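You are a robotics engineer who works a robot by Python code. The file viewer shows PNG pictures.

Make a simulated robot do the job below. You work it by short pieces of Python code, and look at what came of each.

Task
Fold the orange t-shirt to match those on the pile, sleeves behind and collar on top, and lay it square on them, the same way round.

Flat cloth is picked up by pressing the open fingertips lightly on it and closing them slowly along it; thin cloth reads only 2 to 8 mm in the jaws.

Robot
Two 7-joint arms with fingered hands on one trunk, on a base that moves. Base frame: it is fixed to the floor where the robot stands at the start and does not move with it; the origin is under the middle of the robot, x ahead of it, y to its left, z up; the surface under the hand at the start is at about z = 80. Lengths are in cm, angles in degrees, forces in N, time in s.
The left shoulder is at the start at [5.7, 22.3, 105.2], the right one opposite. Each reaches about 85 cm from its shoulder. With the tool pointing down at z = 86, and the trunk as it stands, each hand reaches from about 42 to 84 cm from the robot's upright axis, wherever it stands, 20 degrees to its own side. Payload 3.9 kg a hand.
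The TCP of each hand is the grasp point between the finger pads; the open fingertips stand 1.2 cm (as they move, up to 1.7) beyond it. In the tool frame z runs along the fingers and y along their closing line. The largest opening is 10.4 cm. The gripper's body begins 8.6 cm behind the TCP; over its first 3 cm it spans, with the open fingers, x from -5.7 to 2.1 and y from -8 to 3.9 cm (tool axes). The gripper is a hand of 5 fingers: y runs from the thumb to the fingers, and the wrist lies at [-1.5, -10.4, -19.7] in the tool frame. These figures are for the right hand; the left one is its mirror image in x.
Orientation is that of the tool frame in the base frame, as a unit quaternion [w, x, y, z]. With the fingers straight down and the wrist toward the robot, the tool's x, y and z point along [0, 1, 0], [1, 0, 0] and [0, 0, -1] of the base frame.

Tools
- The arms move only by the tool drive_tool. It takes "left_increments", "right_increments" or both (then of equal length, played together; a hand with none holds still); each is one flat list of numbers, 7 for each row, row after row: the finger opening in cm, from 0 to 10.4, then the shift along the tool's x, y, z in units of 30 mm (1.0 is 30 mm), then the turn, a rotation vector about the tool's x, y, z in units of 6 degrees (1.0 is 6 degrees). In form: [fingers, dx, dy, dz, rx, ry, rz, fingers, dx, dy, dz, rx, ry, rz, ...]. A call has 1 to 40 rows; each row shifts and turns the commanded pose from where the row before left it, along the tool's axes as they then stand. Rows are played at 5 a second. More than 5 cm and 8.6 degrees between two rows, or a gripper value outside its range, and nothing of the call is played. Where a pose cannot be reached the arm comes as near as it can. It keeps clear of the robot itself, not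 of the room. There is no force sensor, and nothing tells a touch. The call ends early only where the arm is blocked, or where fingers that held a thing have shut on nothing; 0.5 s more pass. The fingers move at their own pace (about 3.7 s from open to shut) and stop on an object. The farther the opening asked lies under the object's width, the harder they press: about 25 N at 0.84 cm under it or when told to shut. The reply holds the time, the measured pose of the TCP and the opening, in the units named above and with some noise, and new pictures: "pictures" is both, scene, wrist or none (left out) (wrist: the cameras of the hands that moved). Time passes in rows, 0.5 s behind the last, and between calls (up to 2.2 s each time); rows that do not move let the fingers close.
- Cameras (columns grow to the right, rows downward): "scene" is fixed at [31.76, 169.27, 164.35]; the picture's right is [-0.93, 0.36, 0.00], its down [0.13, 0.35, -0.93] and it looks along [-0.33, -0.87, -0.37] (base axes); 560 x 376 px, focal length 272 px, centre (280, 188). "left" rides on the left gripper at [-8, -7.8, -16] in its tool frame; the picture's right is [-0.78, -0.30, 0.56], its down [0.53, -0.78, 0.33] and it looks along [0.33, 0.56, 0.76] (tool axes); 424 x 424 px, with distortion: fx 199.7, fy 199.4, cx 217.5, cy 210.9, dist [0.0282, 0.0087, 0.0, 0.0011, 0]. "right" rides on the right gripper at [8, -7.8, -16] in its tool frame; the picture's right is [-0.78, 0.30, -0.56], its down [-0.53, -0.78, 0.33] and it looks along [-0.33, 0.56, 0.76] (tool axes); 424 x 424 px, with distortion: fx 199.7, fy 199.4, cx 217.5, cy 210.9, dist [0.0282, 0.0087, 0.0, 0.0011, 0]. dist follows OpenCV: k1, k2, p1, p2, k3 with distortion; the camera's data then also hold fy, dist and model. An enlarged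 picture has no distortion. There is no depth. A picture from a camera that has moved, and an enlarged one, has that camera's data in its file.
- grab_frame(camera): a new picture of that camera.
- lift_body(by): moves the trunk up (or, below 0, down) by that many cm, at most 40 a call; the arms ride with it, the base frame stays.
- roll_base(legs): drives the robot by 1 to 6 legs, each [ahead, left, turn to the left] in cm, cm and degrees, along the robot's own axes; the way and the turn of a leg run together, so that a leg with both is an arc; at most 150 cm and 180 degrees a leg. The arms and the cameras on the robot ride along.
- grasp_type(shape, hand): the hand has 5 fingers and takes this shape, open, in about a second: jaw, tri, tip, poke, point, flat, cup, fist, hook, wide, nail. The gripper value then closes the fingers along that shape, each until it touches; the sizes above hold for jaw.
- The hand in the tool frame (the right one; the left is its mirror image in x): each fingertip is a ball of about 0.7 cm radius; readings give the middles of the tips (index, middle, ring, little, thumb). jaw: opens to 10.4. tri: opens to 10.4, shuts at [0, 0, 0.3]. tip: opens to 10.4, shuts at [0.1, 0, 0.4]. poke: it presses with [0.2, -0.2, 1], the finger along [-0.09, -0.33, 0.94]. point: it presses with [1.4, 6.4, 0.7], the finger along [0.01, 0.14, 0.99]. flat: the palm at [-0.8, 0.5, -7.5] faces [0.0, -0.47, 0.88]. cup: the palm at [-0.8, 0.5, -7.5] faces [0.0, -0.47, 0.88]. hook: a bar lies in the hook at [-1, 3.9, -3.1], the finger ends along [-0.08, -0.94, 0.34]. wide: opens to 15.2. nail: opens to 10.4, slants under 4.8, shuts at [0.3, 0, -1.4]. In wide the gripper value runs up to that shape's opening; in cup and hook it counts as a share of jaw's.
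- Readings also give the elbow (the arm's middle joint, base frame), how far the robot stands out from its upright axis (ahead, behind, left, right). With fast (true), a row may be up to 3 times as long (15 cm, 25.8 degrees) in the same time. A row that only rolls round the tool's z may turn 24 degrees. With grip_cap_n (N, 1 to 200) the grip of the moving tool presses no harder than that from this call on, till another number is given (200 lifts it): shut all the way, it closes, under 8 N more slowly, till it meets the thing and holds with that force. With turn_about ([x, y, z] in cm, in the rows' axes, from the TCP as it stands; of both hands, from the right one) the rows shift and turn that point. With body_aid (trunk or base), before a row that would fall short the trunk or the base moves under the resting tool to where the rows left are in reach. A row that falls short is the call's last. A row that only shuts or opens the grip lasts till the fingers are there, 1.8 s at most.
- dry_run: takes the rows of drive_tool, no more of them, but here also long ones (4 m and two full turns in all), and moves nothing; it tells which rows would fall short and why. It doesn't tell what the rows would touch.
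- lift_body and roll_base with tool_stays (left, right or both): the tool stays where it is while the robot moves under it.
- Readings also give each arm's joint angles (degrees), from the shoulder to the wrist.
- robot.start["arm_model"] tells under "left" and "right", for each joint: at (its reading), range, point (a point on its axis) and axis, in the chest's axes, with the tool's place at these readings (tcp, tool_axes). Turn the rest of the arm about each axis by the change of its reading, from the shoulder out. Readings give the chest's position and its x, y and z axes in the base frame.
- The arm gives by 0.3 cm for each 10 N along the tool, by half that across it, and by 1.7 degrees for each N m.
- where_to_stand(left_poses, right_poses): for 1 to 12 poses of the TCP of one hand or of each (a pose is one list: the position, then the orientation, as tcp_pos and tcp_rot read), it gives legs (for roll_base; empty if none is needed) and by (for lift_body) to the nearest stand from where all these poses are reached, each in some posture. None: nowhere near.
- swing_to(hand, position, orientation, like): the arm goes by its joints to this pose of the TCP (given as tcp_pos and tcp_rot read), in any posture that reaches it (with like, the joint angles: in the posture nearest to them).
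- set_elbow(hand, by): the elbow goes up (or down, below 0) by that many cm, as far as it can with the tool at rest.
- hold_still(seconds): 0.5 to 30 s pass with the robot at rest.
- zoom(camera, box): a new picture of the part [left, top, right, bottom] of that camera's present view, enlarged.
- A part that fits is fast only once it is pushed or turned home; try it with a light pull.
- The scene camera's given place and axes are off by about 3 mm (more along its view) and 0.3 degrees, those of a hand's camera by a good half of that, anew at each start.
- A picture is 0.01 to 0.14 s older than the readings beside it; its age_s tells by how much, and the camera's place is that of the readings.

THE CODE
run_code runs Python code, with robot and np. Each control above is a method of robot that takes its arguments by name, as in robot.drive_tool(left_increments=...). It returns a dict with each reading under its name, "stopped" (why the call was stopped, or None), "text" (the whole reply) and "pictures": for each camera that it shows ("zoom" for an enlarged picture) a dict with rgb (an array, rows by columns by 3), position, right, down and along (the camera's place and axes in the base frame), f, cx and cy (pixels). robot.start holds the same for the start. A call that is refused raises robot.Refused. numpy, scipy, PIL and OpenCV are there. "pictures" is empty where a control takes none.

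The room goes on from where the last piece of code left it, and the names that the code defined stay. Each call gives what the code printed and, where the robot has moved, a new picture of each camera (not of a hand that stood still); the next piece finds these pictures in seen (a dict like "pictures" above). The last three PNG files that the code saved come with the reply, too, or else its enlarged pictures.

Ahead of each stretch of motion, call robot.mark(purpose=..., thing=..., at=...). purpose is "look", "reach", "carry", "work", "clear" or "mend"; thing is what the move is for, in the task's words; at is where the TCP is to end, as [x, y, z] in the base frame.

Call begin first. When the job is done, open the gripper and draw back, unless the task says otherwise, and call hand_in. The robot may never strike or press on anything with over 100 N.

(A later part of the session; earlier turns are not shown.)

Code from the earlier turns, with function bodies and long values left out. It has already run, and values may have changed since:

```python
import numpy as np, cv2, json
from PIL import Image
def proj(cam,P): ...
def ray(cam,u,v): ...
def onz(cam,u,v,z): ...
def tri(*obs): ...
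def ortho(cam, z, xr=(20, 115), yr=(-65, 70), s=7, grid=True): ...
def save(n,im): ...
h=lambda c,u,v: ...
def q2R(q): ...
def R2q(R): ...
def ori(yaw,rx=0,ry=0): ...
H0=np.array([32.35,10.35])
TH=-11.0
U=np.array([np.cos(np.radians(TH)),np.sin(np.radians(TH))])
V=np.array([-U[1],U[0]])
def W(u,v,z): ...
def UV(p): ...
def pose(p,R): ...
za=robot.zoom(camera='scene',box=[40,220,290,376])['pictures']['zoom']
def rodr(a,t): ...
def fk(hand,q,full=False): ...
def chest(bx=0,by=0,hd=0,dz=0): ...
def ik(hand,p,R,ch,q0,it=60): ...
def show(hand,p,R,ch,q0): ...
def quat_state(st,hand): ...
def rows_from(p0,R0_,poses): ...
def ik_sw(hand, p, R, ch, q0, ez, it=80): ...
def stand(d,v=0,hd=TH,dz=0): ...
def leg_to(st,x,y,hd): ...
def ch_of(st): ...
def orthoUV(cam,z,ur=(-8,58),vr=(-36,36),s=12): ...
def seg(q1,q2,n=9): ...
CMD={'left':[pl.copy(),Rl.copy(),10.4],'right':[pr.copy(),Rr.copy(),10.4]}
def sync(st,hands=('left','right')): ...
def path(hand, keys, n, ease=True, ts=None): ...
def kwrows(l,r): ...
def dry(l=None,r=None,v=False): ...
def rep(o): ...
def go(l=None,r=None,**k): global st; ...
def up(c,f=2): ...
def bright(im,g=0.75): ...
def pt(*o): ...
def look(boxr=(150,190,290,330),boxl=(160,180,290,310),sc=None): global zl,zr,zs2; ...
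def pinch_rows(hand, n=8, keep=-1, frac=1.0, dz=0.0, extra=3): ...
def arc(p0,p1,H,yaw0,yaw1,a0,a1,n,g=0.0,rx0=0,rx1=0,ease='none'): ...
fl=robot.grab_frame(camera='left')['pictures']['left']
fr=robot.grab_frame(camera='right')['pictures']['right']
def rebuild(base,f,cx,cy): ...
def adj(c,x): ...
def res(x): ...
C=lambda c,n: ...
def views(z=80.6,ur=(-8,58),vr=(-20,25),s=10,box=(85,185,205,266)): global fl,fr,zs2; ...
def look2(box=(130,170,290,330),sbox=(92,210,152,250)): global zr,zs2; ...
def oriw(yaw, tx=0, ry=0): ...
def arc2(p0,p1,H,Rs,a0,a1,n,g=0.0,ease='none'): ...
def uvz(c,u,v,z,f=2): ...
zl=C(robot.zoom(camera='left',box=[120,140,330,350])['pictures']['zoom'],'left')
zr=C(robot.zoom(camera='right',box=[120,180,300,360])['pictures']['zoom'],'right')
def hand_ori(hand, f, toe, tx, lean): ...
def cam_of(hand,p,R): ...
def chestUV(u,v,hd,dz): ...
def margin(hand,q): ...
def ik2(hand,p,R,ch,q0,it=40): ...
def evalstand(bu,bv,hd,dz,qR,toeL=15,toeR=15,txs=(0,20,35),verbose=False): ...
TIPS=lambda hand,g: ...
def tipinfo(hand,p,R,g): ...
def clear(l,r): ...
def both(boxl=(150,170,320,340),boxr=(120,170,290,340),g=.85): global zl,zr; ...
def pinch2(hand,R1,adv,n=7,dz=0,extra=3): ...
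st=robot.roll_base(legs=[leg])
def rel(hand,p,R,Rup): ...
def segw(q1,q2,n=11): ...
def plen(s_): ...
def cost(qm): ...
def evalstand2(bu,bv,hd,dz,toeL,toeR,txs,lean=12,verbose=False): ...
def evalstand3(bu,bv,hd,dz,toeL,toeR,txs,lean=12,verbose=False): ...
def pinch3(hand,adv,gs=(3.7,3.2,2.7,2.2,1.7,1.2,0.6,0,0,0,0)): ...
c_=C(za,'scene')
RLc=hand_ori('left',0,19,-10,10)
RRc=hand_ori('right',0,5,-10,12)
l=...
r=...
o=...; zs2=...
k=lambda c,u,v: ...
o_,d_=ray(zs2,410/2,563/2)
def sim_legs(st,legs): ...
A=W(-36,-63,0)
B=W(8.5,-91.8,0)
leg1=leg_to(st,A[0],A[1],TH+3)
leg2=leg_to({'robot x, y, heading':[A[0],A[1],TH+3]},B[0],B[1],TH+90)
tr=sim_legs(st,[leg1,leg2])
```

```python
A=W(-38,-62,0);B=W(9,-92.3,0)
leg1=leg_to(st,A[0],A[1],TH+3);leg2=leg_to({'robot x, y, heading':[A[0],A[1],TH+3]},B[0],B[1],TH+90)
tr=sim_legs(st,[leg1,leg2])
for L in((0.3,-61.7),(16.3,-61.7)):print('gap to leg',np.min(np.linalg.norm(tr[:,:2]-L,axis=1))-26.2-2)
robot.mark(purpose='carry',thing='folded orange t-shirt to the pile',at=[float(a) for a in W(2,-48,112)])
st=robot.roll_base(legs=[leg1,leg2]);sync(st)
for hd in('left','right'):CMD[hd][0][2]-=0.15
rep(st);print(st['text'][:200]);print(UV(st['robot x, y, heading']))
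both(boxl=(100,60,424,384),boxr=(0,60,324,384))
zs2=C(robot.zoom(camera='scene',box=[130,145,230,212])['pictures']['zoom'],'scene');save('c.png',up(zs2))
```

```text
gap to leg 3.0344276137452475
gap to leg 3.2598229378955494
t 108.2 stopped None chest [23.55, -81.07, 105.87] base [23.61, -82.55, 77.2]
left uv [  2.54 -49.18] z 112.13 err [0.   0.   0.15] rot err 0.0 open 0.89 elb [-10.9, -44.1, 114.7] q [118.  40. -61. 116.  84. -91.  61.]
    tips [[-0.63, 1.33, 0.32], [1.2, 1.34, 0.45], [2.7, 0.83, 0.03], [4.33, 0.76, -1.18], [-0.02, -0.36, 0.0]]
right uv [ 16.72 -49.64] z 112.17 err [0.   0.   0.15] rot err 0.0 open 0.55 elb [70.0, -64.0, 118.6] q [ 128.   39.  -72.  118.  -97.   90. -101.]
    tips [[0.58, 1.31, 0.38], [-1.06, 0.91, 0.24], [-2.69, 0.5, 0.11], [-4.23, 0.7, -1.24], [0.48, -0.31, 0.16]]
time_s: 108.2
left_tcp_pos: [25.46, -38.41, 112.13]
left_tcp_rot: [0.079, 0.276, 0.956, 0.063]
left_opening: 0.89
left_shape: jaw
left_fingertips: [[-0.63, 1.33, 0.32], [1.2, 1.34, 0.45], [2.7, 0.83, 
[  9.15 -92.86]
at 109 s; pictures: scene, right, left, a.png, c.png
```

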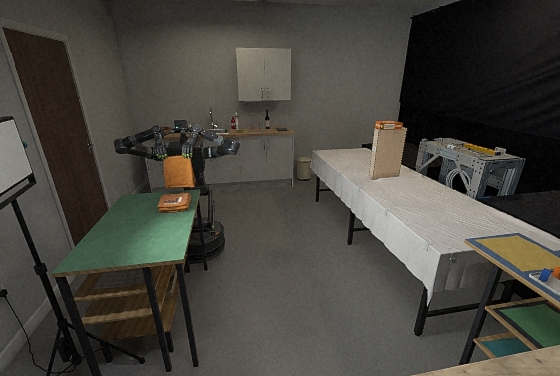

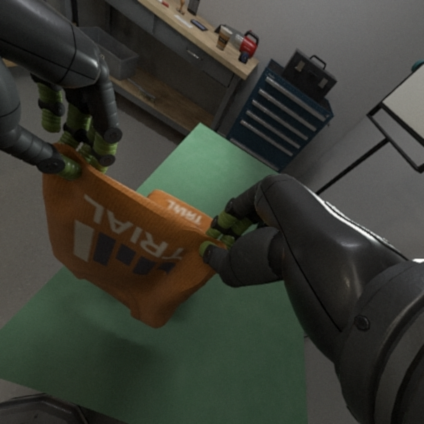

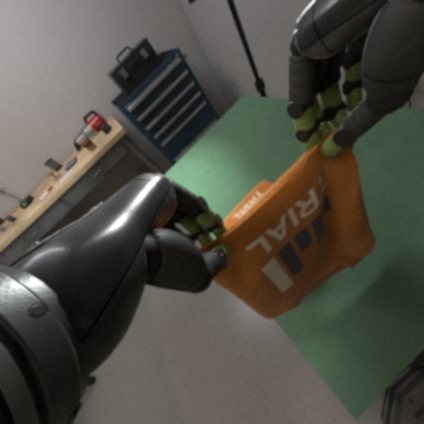

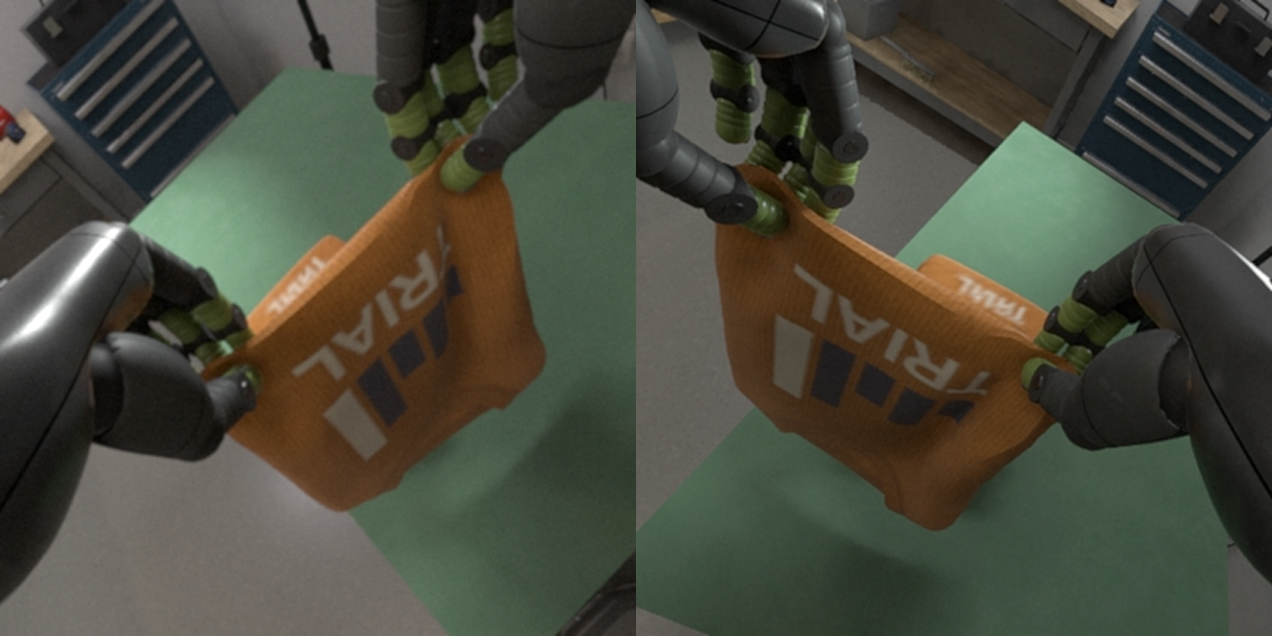

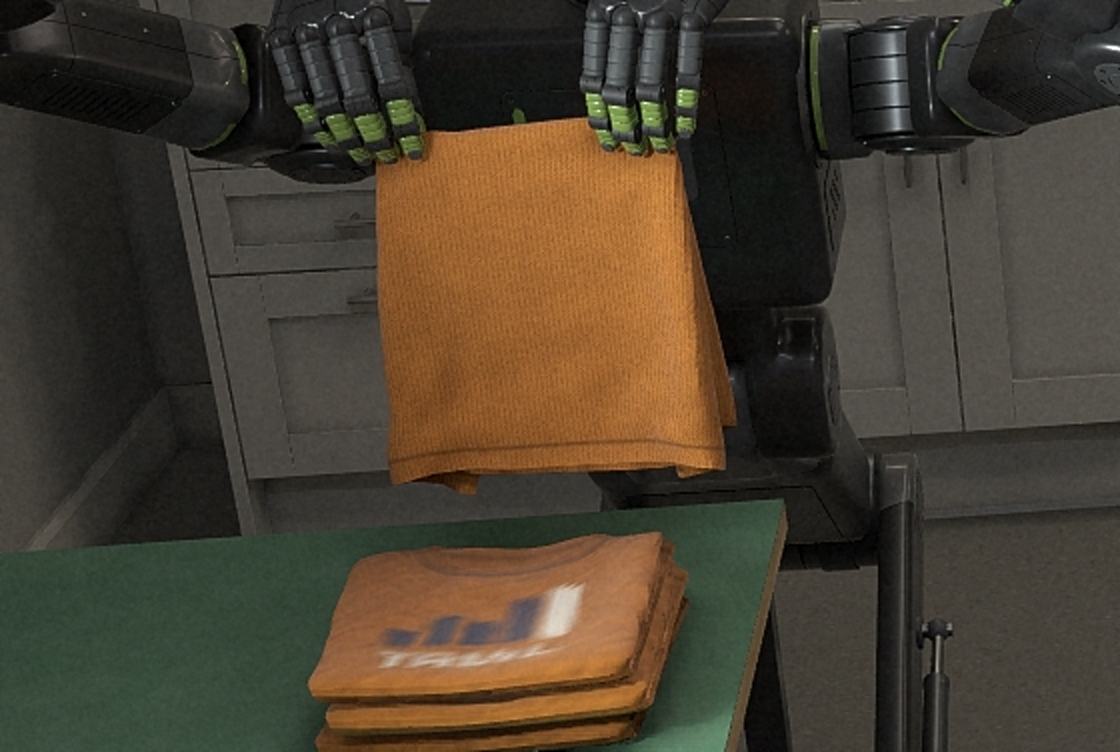

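```python
zpile=C(robot.zoom(camera='scene',box=[150,182,200,216])['pictures']['zoom'],'scene')
save('b.png',np.hstack([orthoUV(c,85.7,ur=(-4,28),vr=(-52,-16),s=12) for c in(zl,zr,zpile)]))
print('table corner',UV(onz(C(seen['left'],'left'),357,419,80)),UV(onz(C(seen['right'],'right'),200,123,80)))
FH=92.0;fd=np.array([np.cos(np.radians(FH)),np.sin(np.radians(FH))]);ld=np.array([-fd[1],fd[0]])
PC=np.array([11.9,-22.0])
def PP(hand,s,z,half=7.1):
    q=PC+fd*s+ld*(half if hand=='left' else -half);return W(q[0],q[1],z)
def RO(hand,tx,toe=None,lean=None):
    return hand_ori(hand,FH,(toe if toe is not None else (18 if hand=='left' else 6)),tx,(lean if lean is not None else(10 if hand=='left' else 12)))
for txe in(10,16,22):
    ks=[(-30,108,-10),(-26,106,-8),(-14,103,0),(-5,95,txe/2),(-1.2,88.3,txe),(0.5,89,txe)]
    print(txe);dry([(PP('left',s,z),RO('left',tx),0) for s,z,tx in ks],[(PP('right',s,z),RO('right',tx),0) for s,z,tx in ks])
```

```text
table corner [ -2.29 -63.68] [-2.8  33.03]
10
left_increments max step 12.4 cm 8.0 deg
right_increments max step 12.4 cm 8.0 deg
every row is in reach
16
left_increments max step 12.4 cm 8.0 deg
right_increments max step 12.4 cm 8.0 deg
every row is in reach
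22
left_increments max step 12.4 cm 11.0 deg
right_increments max step 12.4 cm 11.0 deg
left hand would fall short: row 5, 6 (row 5: the arm is stretched; short by 0.4 cm and 1.0 degrees; the last pose is in reach with the trunk moved by -10.0 cm; with body_aid the robot looks for a place from which the rows are in reach)
right hand would fall short: row 5, 6 (row 5: joint 7 at its end (1 is at the shoulder); short by 0.7 cm and 1.0 degrees; the last pose is in reach with the trunk moved by -10.0 cm; with body_aid the robot looks for a place from which the rows are in reach)
at 109 s; pictures: scene, b.png
```

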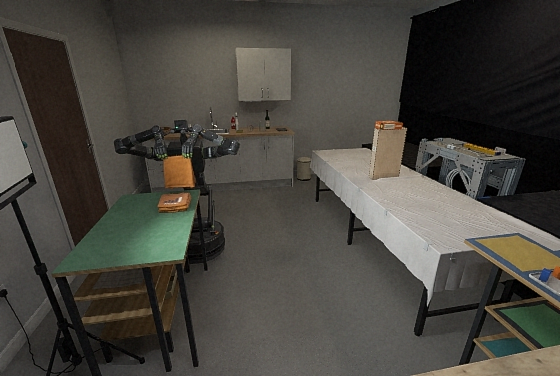

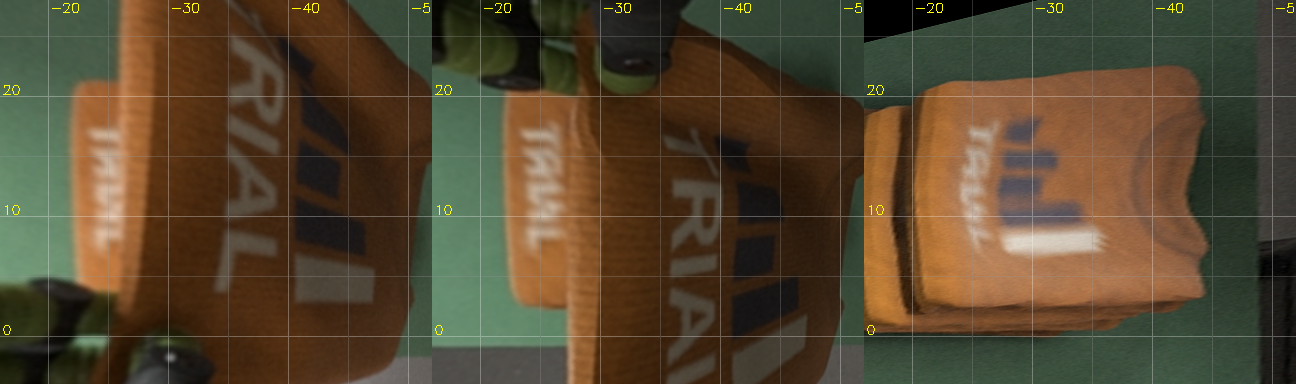

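```python
ks=[(-29.5,110,-10),(-29,106,-10),(-22,105,-6),(-13,102,2),(-6.5,96.8,9)]
l=path('left',[(PP('left',s,z),RO('left',tx),0) for s,z,tx in ks],26);r=path('right',[(PP('right',s,z),RO('right',tx),0) for s,z,tx in ks],26)
clear(l,r);o=dry(l,r)
def pileviews(z=87.5):
    global zs2,fl,fr
    zs2=C(robot.zoom(camera='scene',box=[140,168,210,215])['pictures']['zoom'],'scene');save('c.png',up(zs2))
    fl=C(robot.grab_frame(camera='left')['pictures']['left'],'left');fr=C(robot.grab_frame(camera='right')['pictures']['right'],'right')
    save('b.png',np.hstack([bright(orthoUV(c,z,ur=(-4,28),vr=(-52,-16),s=12),.85) for c in(fl,fr,zs2)]))
if 'every row' in o['text']:
    robot.mark(purpose='carry',thing='folded orange t-shirt onto the pile',at=[float(a) for a in PP('left',-0.7,88)])
    o=go(l,r);pileviews()
```

```text
least gap between hands 3.0 at row 7
left_increments max step 2.0 cm 1.4 deg
right_increments max step 2.0 cm 1.4 deg
every row is in reach
t 114.3 stopped None chest [23.66, -80.92, 105.98] base [23.6, -82.55, 77.2]
left uv [  5.16 -28.69] z 96.92 err [0.14 0.03 0.12] rot err 0.2 open 0.81 elb [-0.2, -39.9, 107.8] q [103.  21. -72.  67.  79. -78.  36.]
    tips [[-0.63, 1.33, 0.32], [1.07, 1.22, 0.41], [2.75, 0.7, 0.07], [4.33, 0.76, -1.18], [-0.02, -0.36, 0.0]]
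right uv [ 19.26 -28.21] z 96.91 err [0.04 0.03 0.11] rot err 0.3 open 0.44 elb [64.4, -55.4, 109.7] q [ 107.   25.  -80.   67.  -96.   75. -141.]
    tips [[0.62, 1.29, 0.5], [-1.06, 0.91, 0.24], [-2.59, 0.43, -0.01], [-4.18, 0.6, -1.22], [0.48, -0.31, 0.16]]
at 114 s; pictures: scene, right, left, c.png, b.png
```

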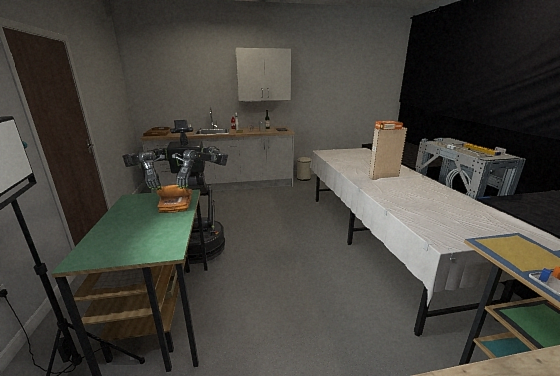

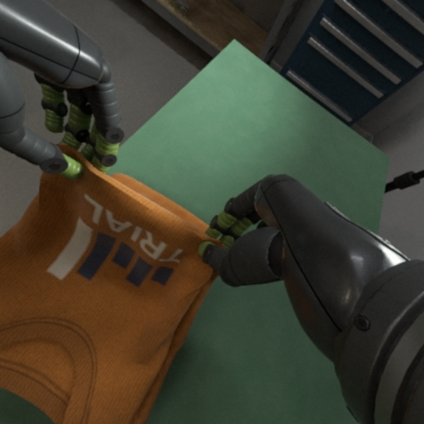

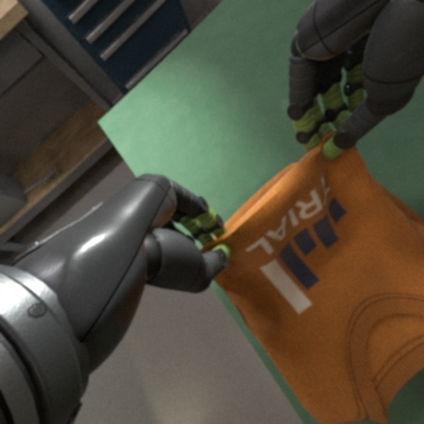

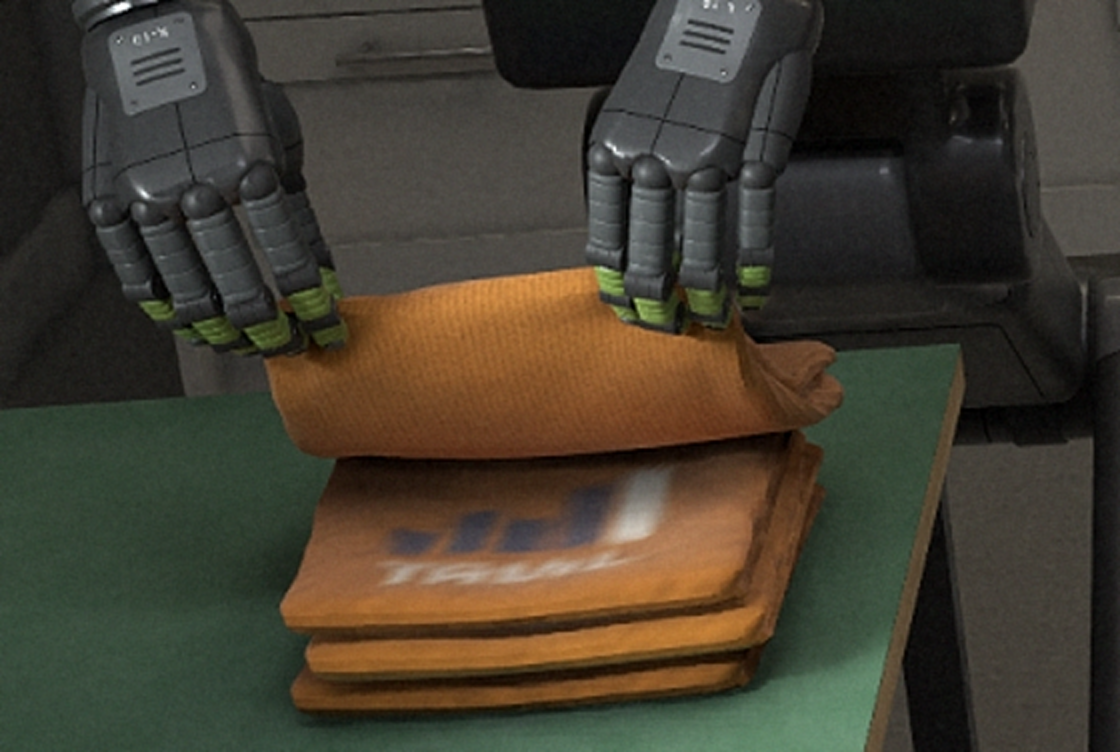

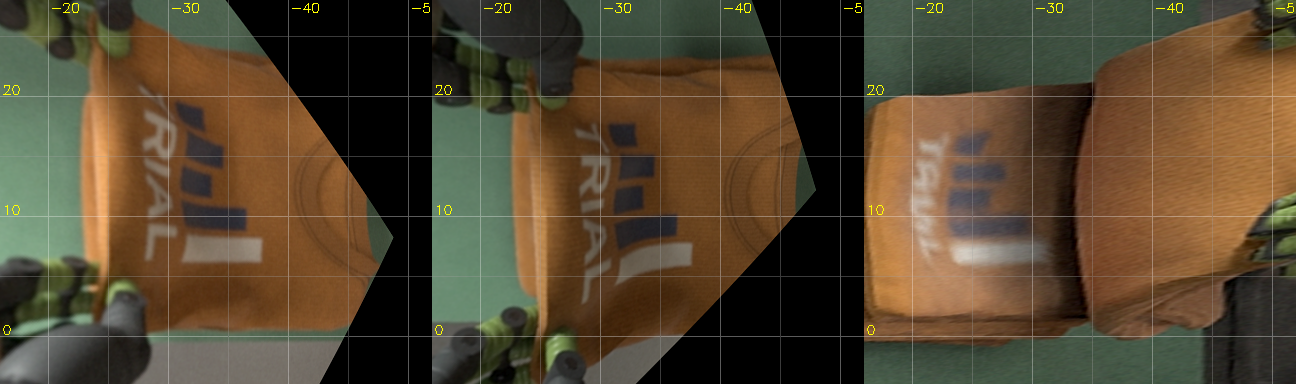

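```python
PC=np.array([12.2,-22.0])
ks=[(-2.3,92,14),(-0.1,88.2,16)]
l=path('left',[(PP('left',s,z),RO('left',tx),0) for s,z,tx in ks],9);r=path('right',[(PP('right',s,z),RO('right',tx),0) for s,z,tx in ks],9)
o=dry(l,r)
if 'every row' in o['text']:
    o=go(l,r);pileviews(z=88)
```

```text
left_increments max step 1.6 cm 1.2 deg
right_increments max step 1.6 cm 1.2 deg
every row is in reach
t 117.4 stopped None chest [23.65, -80.91, 105.98] base [23.6, -82.55, 77.2]
left uv [  5.22 -22.28] z 88.39 err [0.12 0.04 0.19] rot err 0.5 open 0.81 elb [9.61, -40.4, 105.7] q [ 99.   4. -70.  27.  82. -74.  12.]
    tips [[-0.63, 1.33, 0.32], [1.07, 1.22, 0.41], [2.75, 0.7, 0.07], [4.33, 0.76, -1.18], [-0.02, -0.36, 0.0]]
right uv [ 19.34 -21.7 ] z 88.31 err [0.07 0.14 0.11] rot err 0.2 open 0.44 elb [53.6, -50.4, 106.9] q [ 101.    4.  -79.   22.  -91.   73. -167.]
    tips [[0.62, 1.29, 0.5], [-1.06, 0.91, 0.24], [-2.59, 0.43, -0.01], [-4.18, 0.6, -1.22], [0.51, -0.34, 0.1]]
at 118 s; pictures: scene, right, left, c.png, b.png
```

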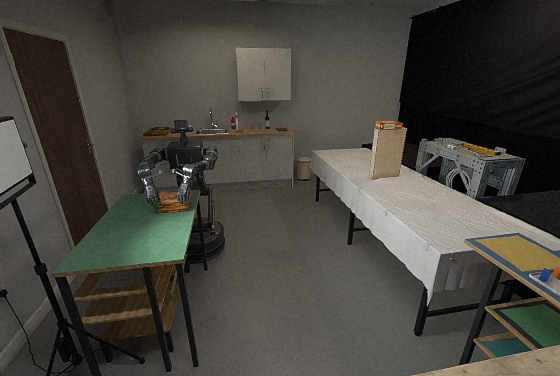

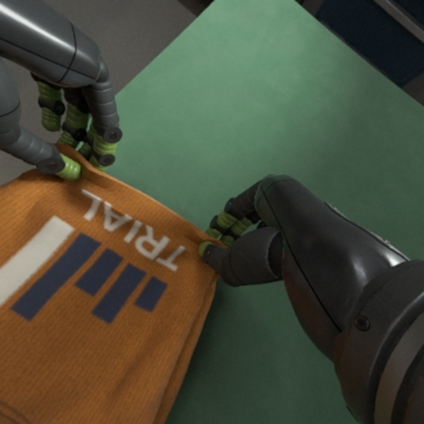

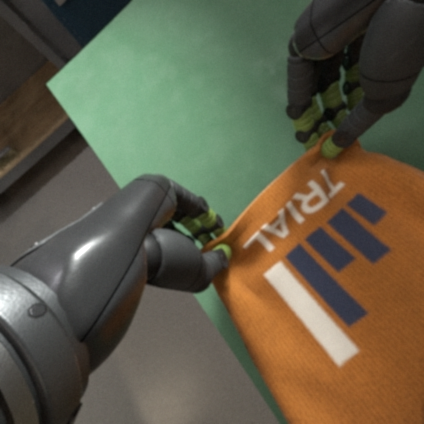

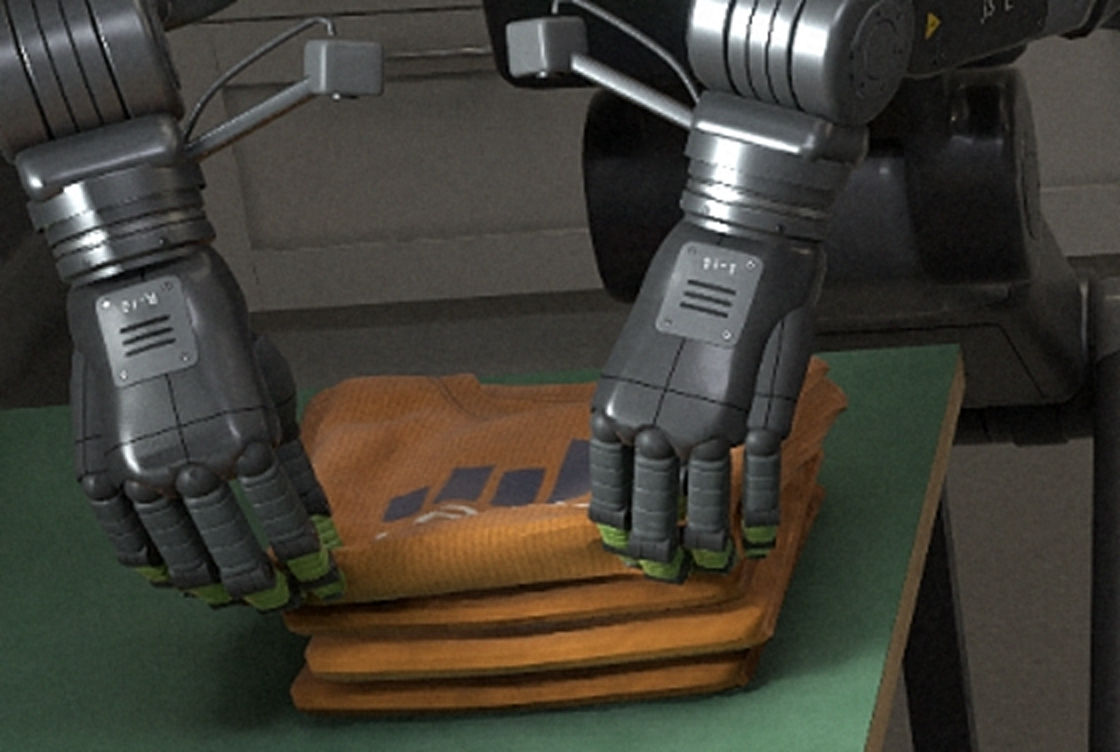

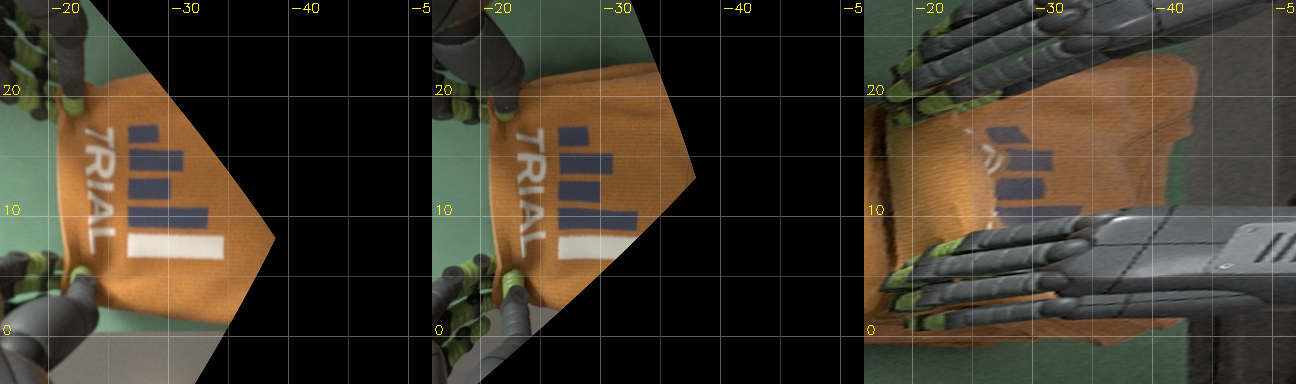

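```python
def relp(hand):
    return path(hand,[(PP(hand,0.2,88.5),RO(hand,14),2.2),(PP(hand,0.6,89.0),RO(hand,12),3.8),(PP(hand,0,92.5),RO(hand,6),4.2),(PP(hand,-3,97),RO(hand,-2),4.2)],15,ease=False,ts=[.27,.53,.77,1])
l=relp('left');r=relp('right');clear(l,r);o=dry(l,r)
if 'every row' in o['text']:
    robot.mark(purpose='clear',thing='folded orange t-shirt',at=[float(a) for a in l[-1][0]])
    o=go(l,r);pileviews(z=88)
    both(boxl=(180,150,424,394),boxr=(0,150,244,394))
```

```text
least gap between hands 3.0 at row 15
left_increments max step 1.8 cm 2.3 deg
right_increments max step 1.8 cm 2.3 deg
every row is in reach
t 123.1 stopped None chest [23.66, -80.9, 105.89] base [23.6, -82.55, 77.2]
left uv [  5.3  -25.19] z 97.19 err [0.1  0.04 0.19] rot err 0.3 open 4.22 elb [-0.4, -39.9, 107.6] q [102.  22. -74.  68.  72. -70.  36.]
    tips [[-0.62, 2.86, 0.41], [1.13, 2.76, 0.45], [2.8, 2.79, 0.08], [4.26, 2.97, -1.17], [-0.03, -2.9, 0.32]]
right uv [ 19.49 -24.73] z 97.12 err [0.09 0.01 0.12] rot err 0.4 open 3.96 elb [65.0, -55.7, 109.2] q [ 106.   26.  -82.   69. -102.   64. -141.]
    tips [[0.59, 2.75, 0.4], [-1.06, 2.74, 0.44], [-2.73, 2.85, 0.02], [-4.29, 2.99, -1.19], [-0.01, -2.85, 0.32]]
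at 123 s; pictures: scene, right, left, c.png, b.png, a.png
```

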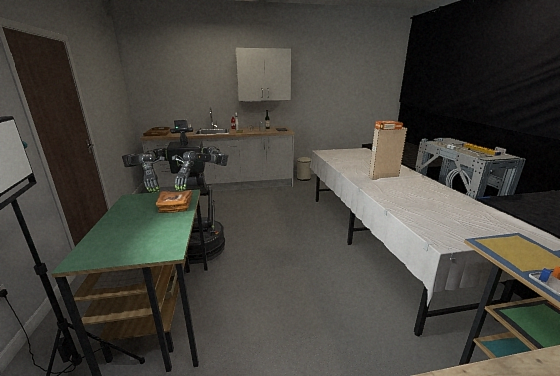

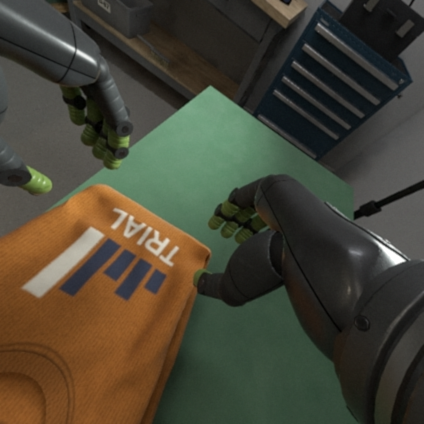

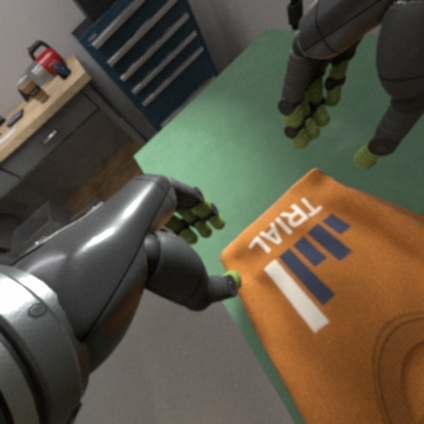

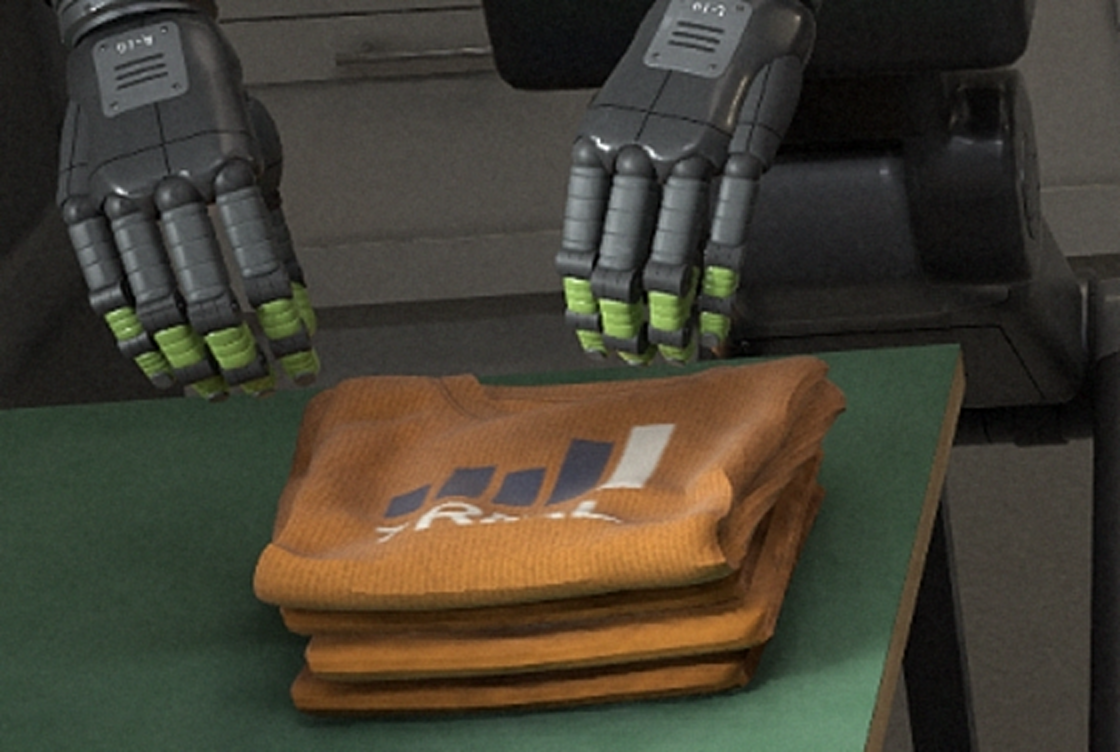

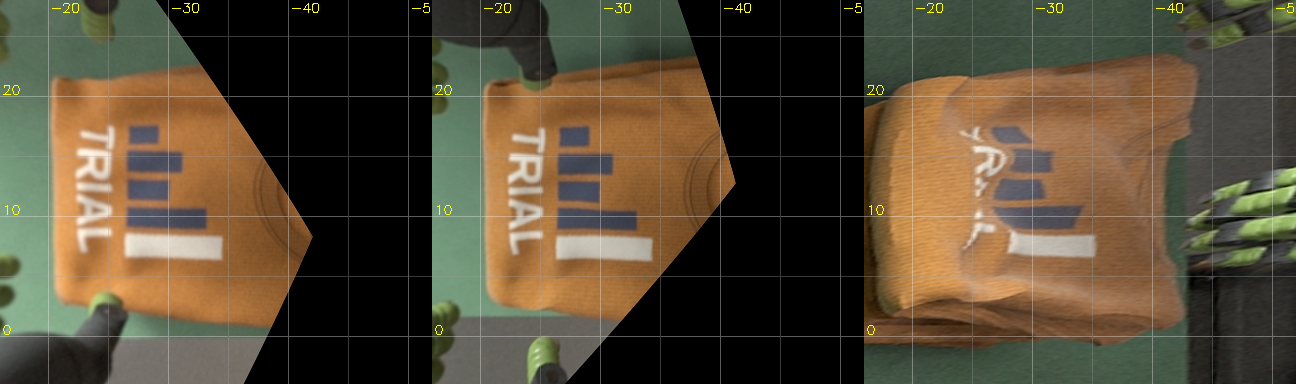

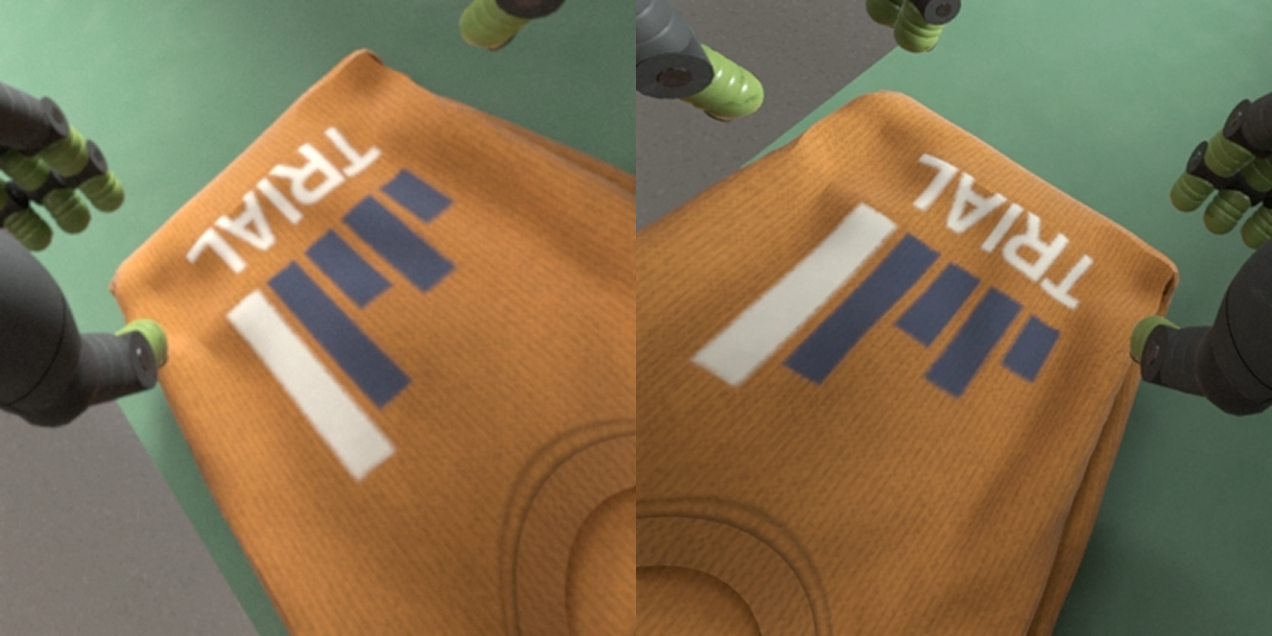

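```python
pt(k(zl,365,52),k(zr,531,264));pt(k(zl,117,275),k(zr,250,94));pt(k(zl,259,288),k(zr,259,222));pt(k(zl,394,452),k(zr,102,386));pt(k(zl,186,260),k(zr,285,156));pt(k(zl,333,128),k(zr,456,258))
def heightmap(cams,ur=(-2,26),vr=(-50,-18),zs=np.arange(85,93,0.2),s=8):
    def og(c,z):
        us=ur[1]-(np.arange(int((ur[1]-ur[0])*s))+.5)/s; vs=vr[1]-(np.arange(int((vr[1]-vr[0])*s))+.5)/s
        A,B=np.meshgrid(us,vs,indexing='ij');XY=H0+A[...,None]*U+B[...,None]*V
        uv=np.nan_to_num(proj(c,np.concatenate([XY,np.full(A.shape+(1,),z)],-1)),nan=-10).astype(np.float32)
        g=cv2.remap(c['rgb'].astype(np.float32).mean(2),uv[...,0]-.5,uv[...,1]-.5,cv2.INTER_LINEAR)
        g=np.log(g+5);return cv2.GaussianBlur(g,(0,0),0.8)-cv2.GaussianBlur(g,(0,0),4)
    sc_=[]
    for z in zs:
        a,b=og(cams[0],z),og(cams[1],z);G=lambda x:cv2.GaussianBlur(x,(0,0),7)
        sc_.append(G(a*b)/np.sqrt(G(a*a)*G(b*b)+1e-10))
    sc_=np.array(sc_);return zs[sc_.argmax(0)],sc_.max(0)
zlw=C(robot.zoom(camera='left',box=[200,150,424,424])['pictures']['zoom'],'left');zrw=C(robot.zoom(camera='right',box=[0,160,230,424])['pictures']['zoom'],'right')
Hm,Sm=heightmap([zlw,zrw])
np.set_printoptions(linewidth=200,precision=1)
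print('v',np.arange(-19,-44,-2))
for u in range(23,0,-2):
    print(u,' '.join('%5.1f'%Hm[int((26-u)*8),int((-18-v)*8)] if Sm[int((26-u)*8),int((-18-v)*8)]>0.5 else '    .' for v in range(-19,-44,-2)))
np.set_printoptions(precision=2)
zc=C(robot.zoom(camera='scene',box=[150,183,198,215])['pictures']['zoom'],'scene');save('c.png',bright(up(zc),.85))
```

```text
uv [ 19.79 -22.33] z 91.15 [0.13, 0.13]
uv [  3.6  -21.44] z 88.83 [0.08, 0.08]
uv [  8.6  -26.85] z 89.56 [0.1, 0.1]
uv [  8.16 -34.43] z 87.95 [0.11, 0.11]
uv [  6.86 -23.06] z 88.29 [0.0, 0.0]
uv [ 16.66 -23.22] z 89.09 [0.11, 0.11]
v [-19 -21 -23 -25 -27 -29 -31 -33 -35 -37 -39 -41 -43]
23     .     .     .     .     .     .     .     .     .     .     .     .     .
21  88.2  89.2     .  88.4     .     .     .     .     .     .     .     .     .
19  88.2  88.8  89.0  88.4  88.4  88.4  89.2     .     .     .     .     .     .
17  87.6  88.6  88.8  88.6  88.4  88.4  88.4  88.4     .     .     .     .     .
15  87.4  89.0  89.2  89.0  88.8  88.6  88.6  88.6     .     .     .     .     .
13  87.4  89.0  89.2  88.8  88.6  88.4  88.4  88.8  88.8  86.0     .     .     .
11  87.4  89.0  89.0  88.6  88.2  88.4  88.6  88.6  88.8     .     .     .     .
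9  87.6  88.8  89.0  88.8  88.6  88.2  88.2  88.4  88.2     .     .     .     .
7  87.2  88.6  88.8  88.6  88.4  88.2  88.2  88.2     .     .     .     .     .
5  87.4  88.2  88.4  88.0  88.2  88.2  88.2     .     .     .     .     .     .
3  86.0  87.8     .     .     .     .     .     .     .     .     .     .     .
1     .     .     .     .     .     .     .     .     .     .     .     .     .
at 123 s; pictures: c.png
```

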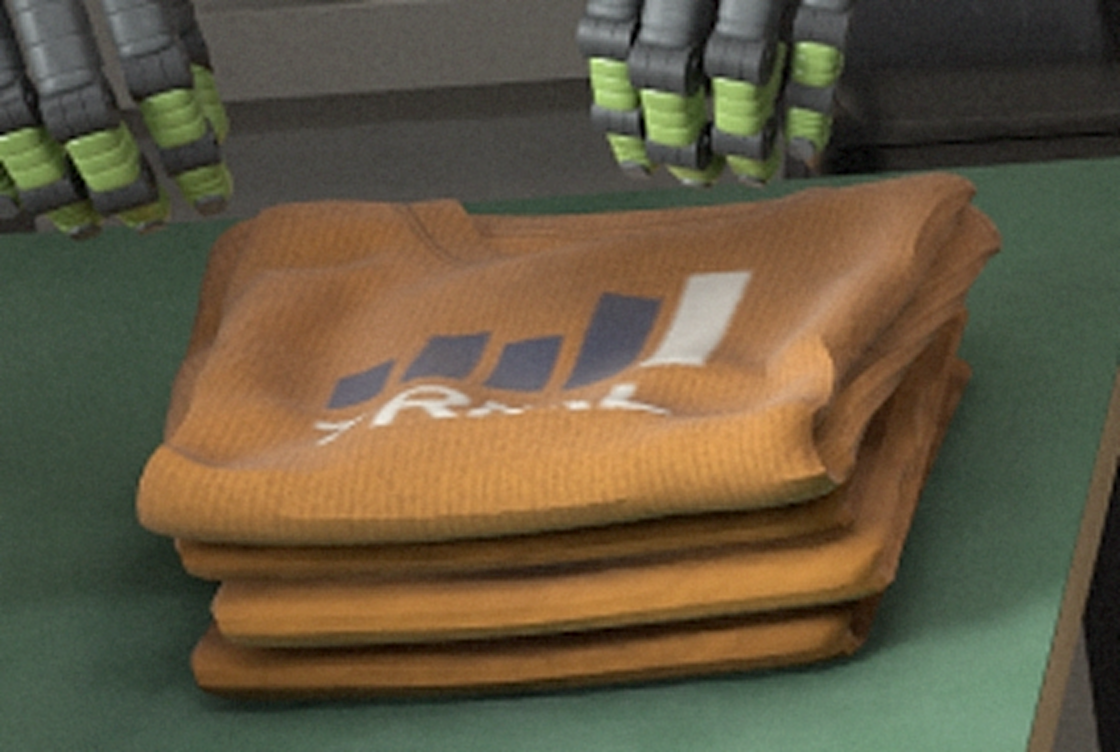

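```python
l=path('left',[(PP('left',-22,107,half=13),RO('left',-5,toe=15,lean=4),10.4)],13);r=path('right',[(PP('right',-22,107,half=13),RO('right',-5,toe=10,lean=4),10.4)],13)
clear(l,r);o=dry(l,r)
if 'every row' in o['text']:
    robot.mark(purpose='clear',thing='folded orange t-shirt',at=[float(a) for a in l[-1][0]])
    o=go(l,r);pileviews(z=88.2)
    both(boxl=(200,130,424,354),boxr=(0,130,224,354))
```

```text
least gap between hands 3.4 at row 1
left_increments max step 2.2 cm 0.8 deg
right_increments max step 2.2 cm 1.0 deg
every row is in reach
t 126.2 stopped None chest [23.65, -81.03, 105.81] base [23.6, -82.55, 77.2]
left uv [  0.04 -44.41] z 107.13 err [0.07 0.02 0.13] rot err 0.1 open 10.36 elb [-10.9, -43.7, 113.5] q [116.  40. -69. 113.  78. -92.  61.]
    tips [[-0.69, 5.78, 0.25], [1.08, 5.76, 0.38], [2.78, 5.93, 0.0], [4.17, 5.45, -1.78], [0.01, -5.92, 0.22]]
right uv [ 26.11 -43.55] z 107.10 err [ 0.14 -0.04  0.1 ] rot err 0.4 open 9.73 elb [74.1, -67.3, 113.9] q [ 121.   50.  -77.  111.  -96.   82. -130.]
    tips [[0.73, 5.8, 0.25], [-1.14, 5.91, 0.41], [-2.79, 6.02, 0.14], [-4.32, 5.61, -1.75], [0.01, -5.96, 0.1]]
at 127 s; pictures: scene, right, left, c.png, b.png, a.png
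```

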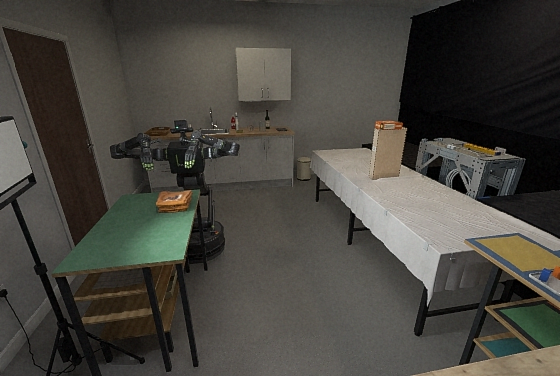

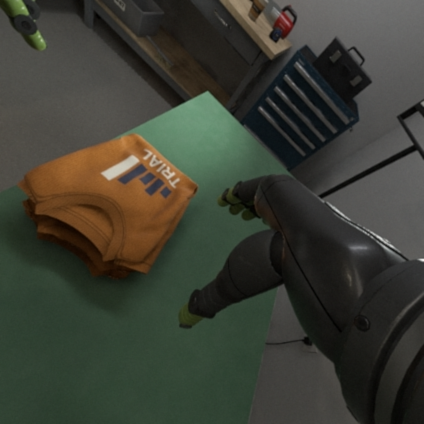

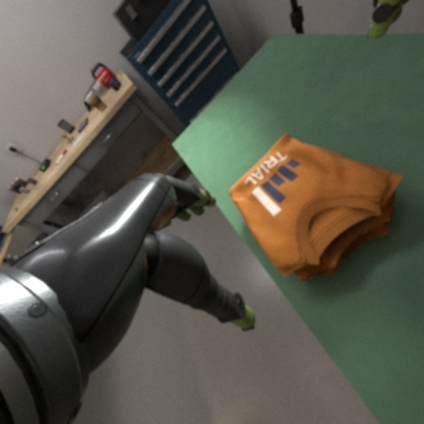

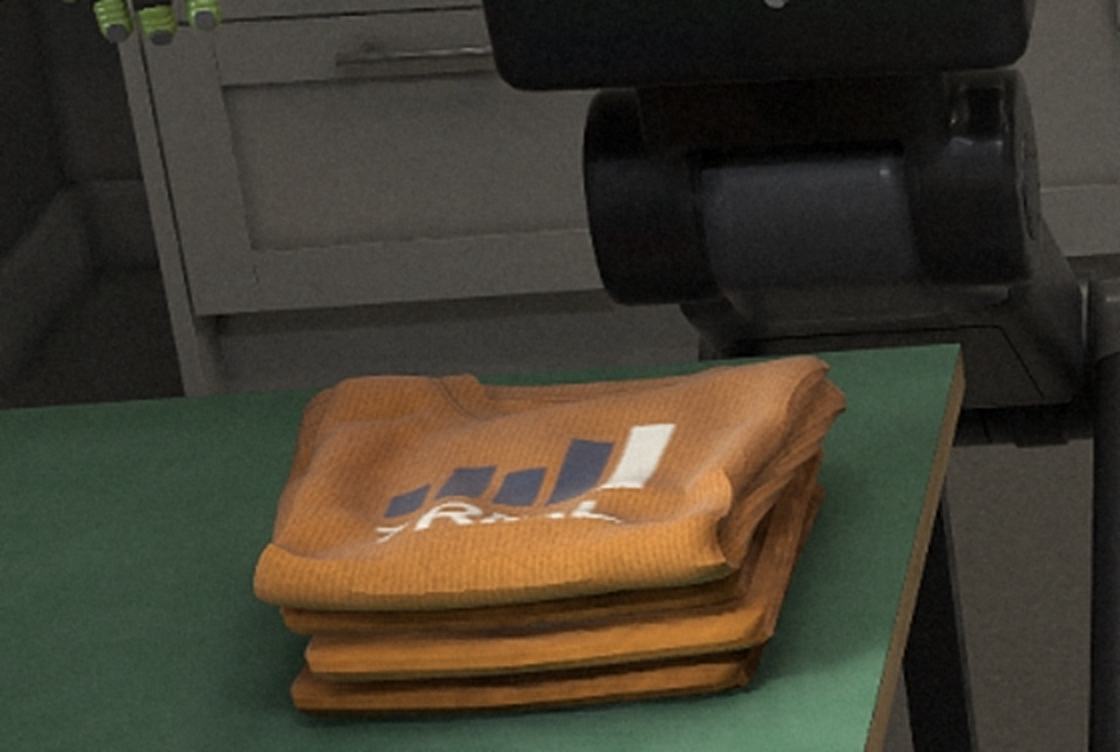

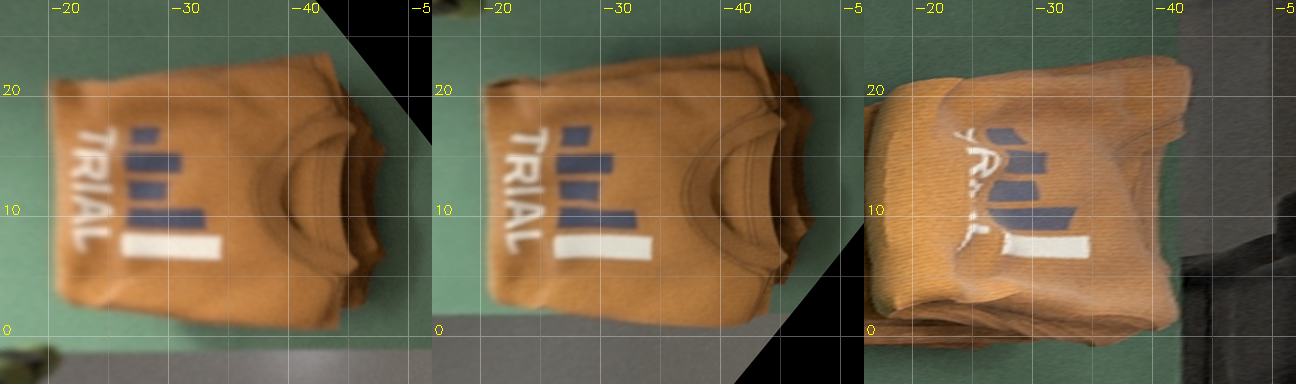

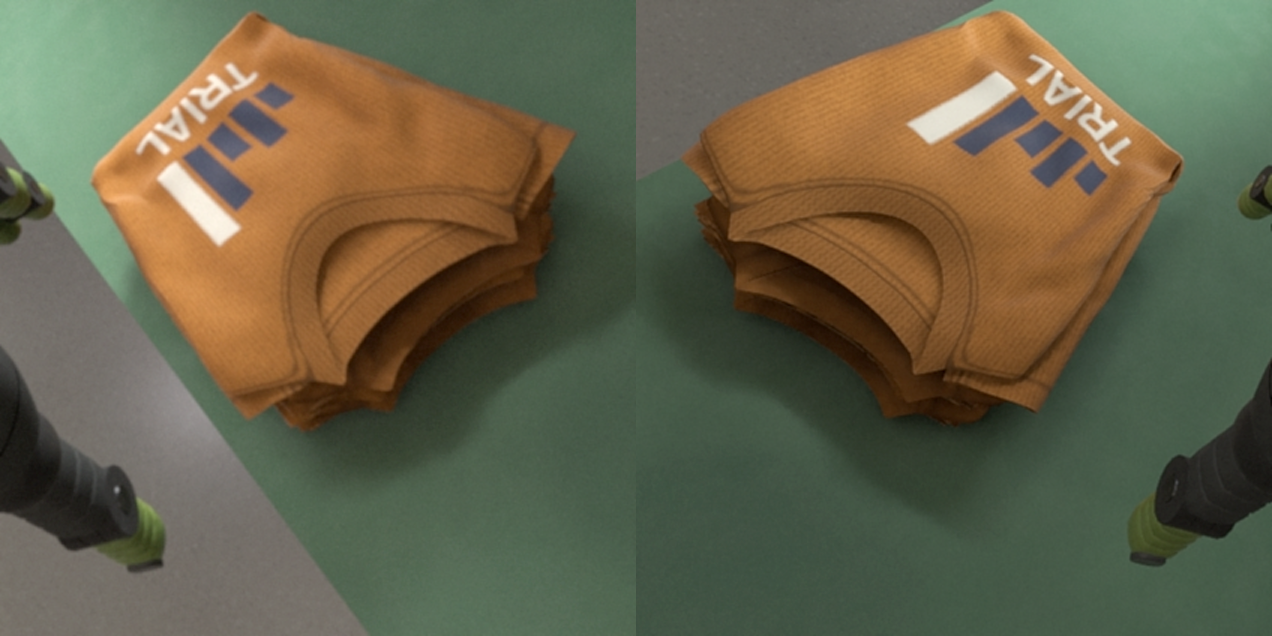

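```python
print('hem far');pt(k(zl,576,133),k(zr,400,411));print('hem near');pt(k(zl,248,419),k(zr,46,160))
print('collar tips');pt(k(zl,344,386),k(zr,93,238));pt(k(zl,517,241),k(zr,283,373))
print('shoulders');pt(k(zl,229,395),k(zr,66,135));pt(k(zl,535,140),k(zr,385,378))
print('nose');pt(k(zl,255,14),k(zr,545,160));pt(k(zl,95,180),k(zr,362,12))
print('pile tips');pt(k(zl,391,391),k(zr,99,288));pt(k(zl,535,297),k(zr,249,416));pt(k(zl,389,410),k(zr,99,308))
zA=C(robot.zoom(camera='right',box=[70,190,190,310])['pictures']['zoom'],'right');zB=C(robot.zoom(camera='left',box=[250,200,350,300])['pictures']['zoom'],'left')
save('a.png',bright(up(zA),.7));save('b.png',bright(up(zB),.7))
zC=C(robot.zoom(camera='left',box=[330,150,424,244])['pictures']['zoom'],'left');save('c.png',bright(up(zC),.7))
```

```text
hem far
uv [ 24.12 -42.99] z 87.27 [0.06, 0.06]
hem near
uv [  0.29 -43.15] z 85.14 [0.01, 0.01]
collar tips
uv [  5.93 -45.38] z 86.73 [0.13, 0.13]
uv [ 17.75 -45.17] z 86.99 [0.16, 0.16]
shoulders
uv [  0.52 -41.97] z 86.92 [0.07, 0.07]
uv [ 22.15 -42.41] z 88.56 [0.02, 0.02]
nose
uv [ 20.62 -21.84] z 89.47 [0.06, 0.06]
uv [  3.03 -22.34] z 88.75 [0.02, 0.02]
pile tips
uv [  7.65 -46.72] z 85.13 [0.1, 0.1]
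uv [ 17.62 -46.69] z 81.24 [0.07, 0.07]
uv [  7.03 -46.61] z 80.69 [0.02, 0.02]
at 130 s; pictures: a.png, b.png, c.png
```

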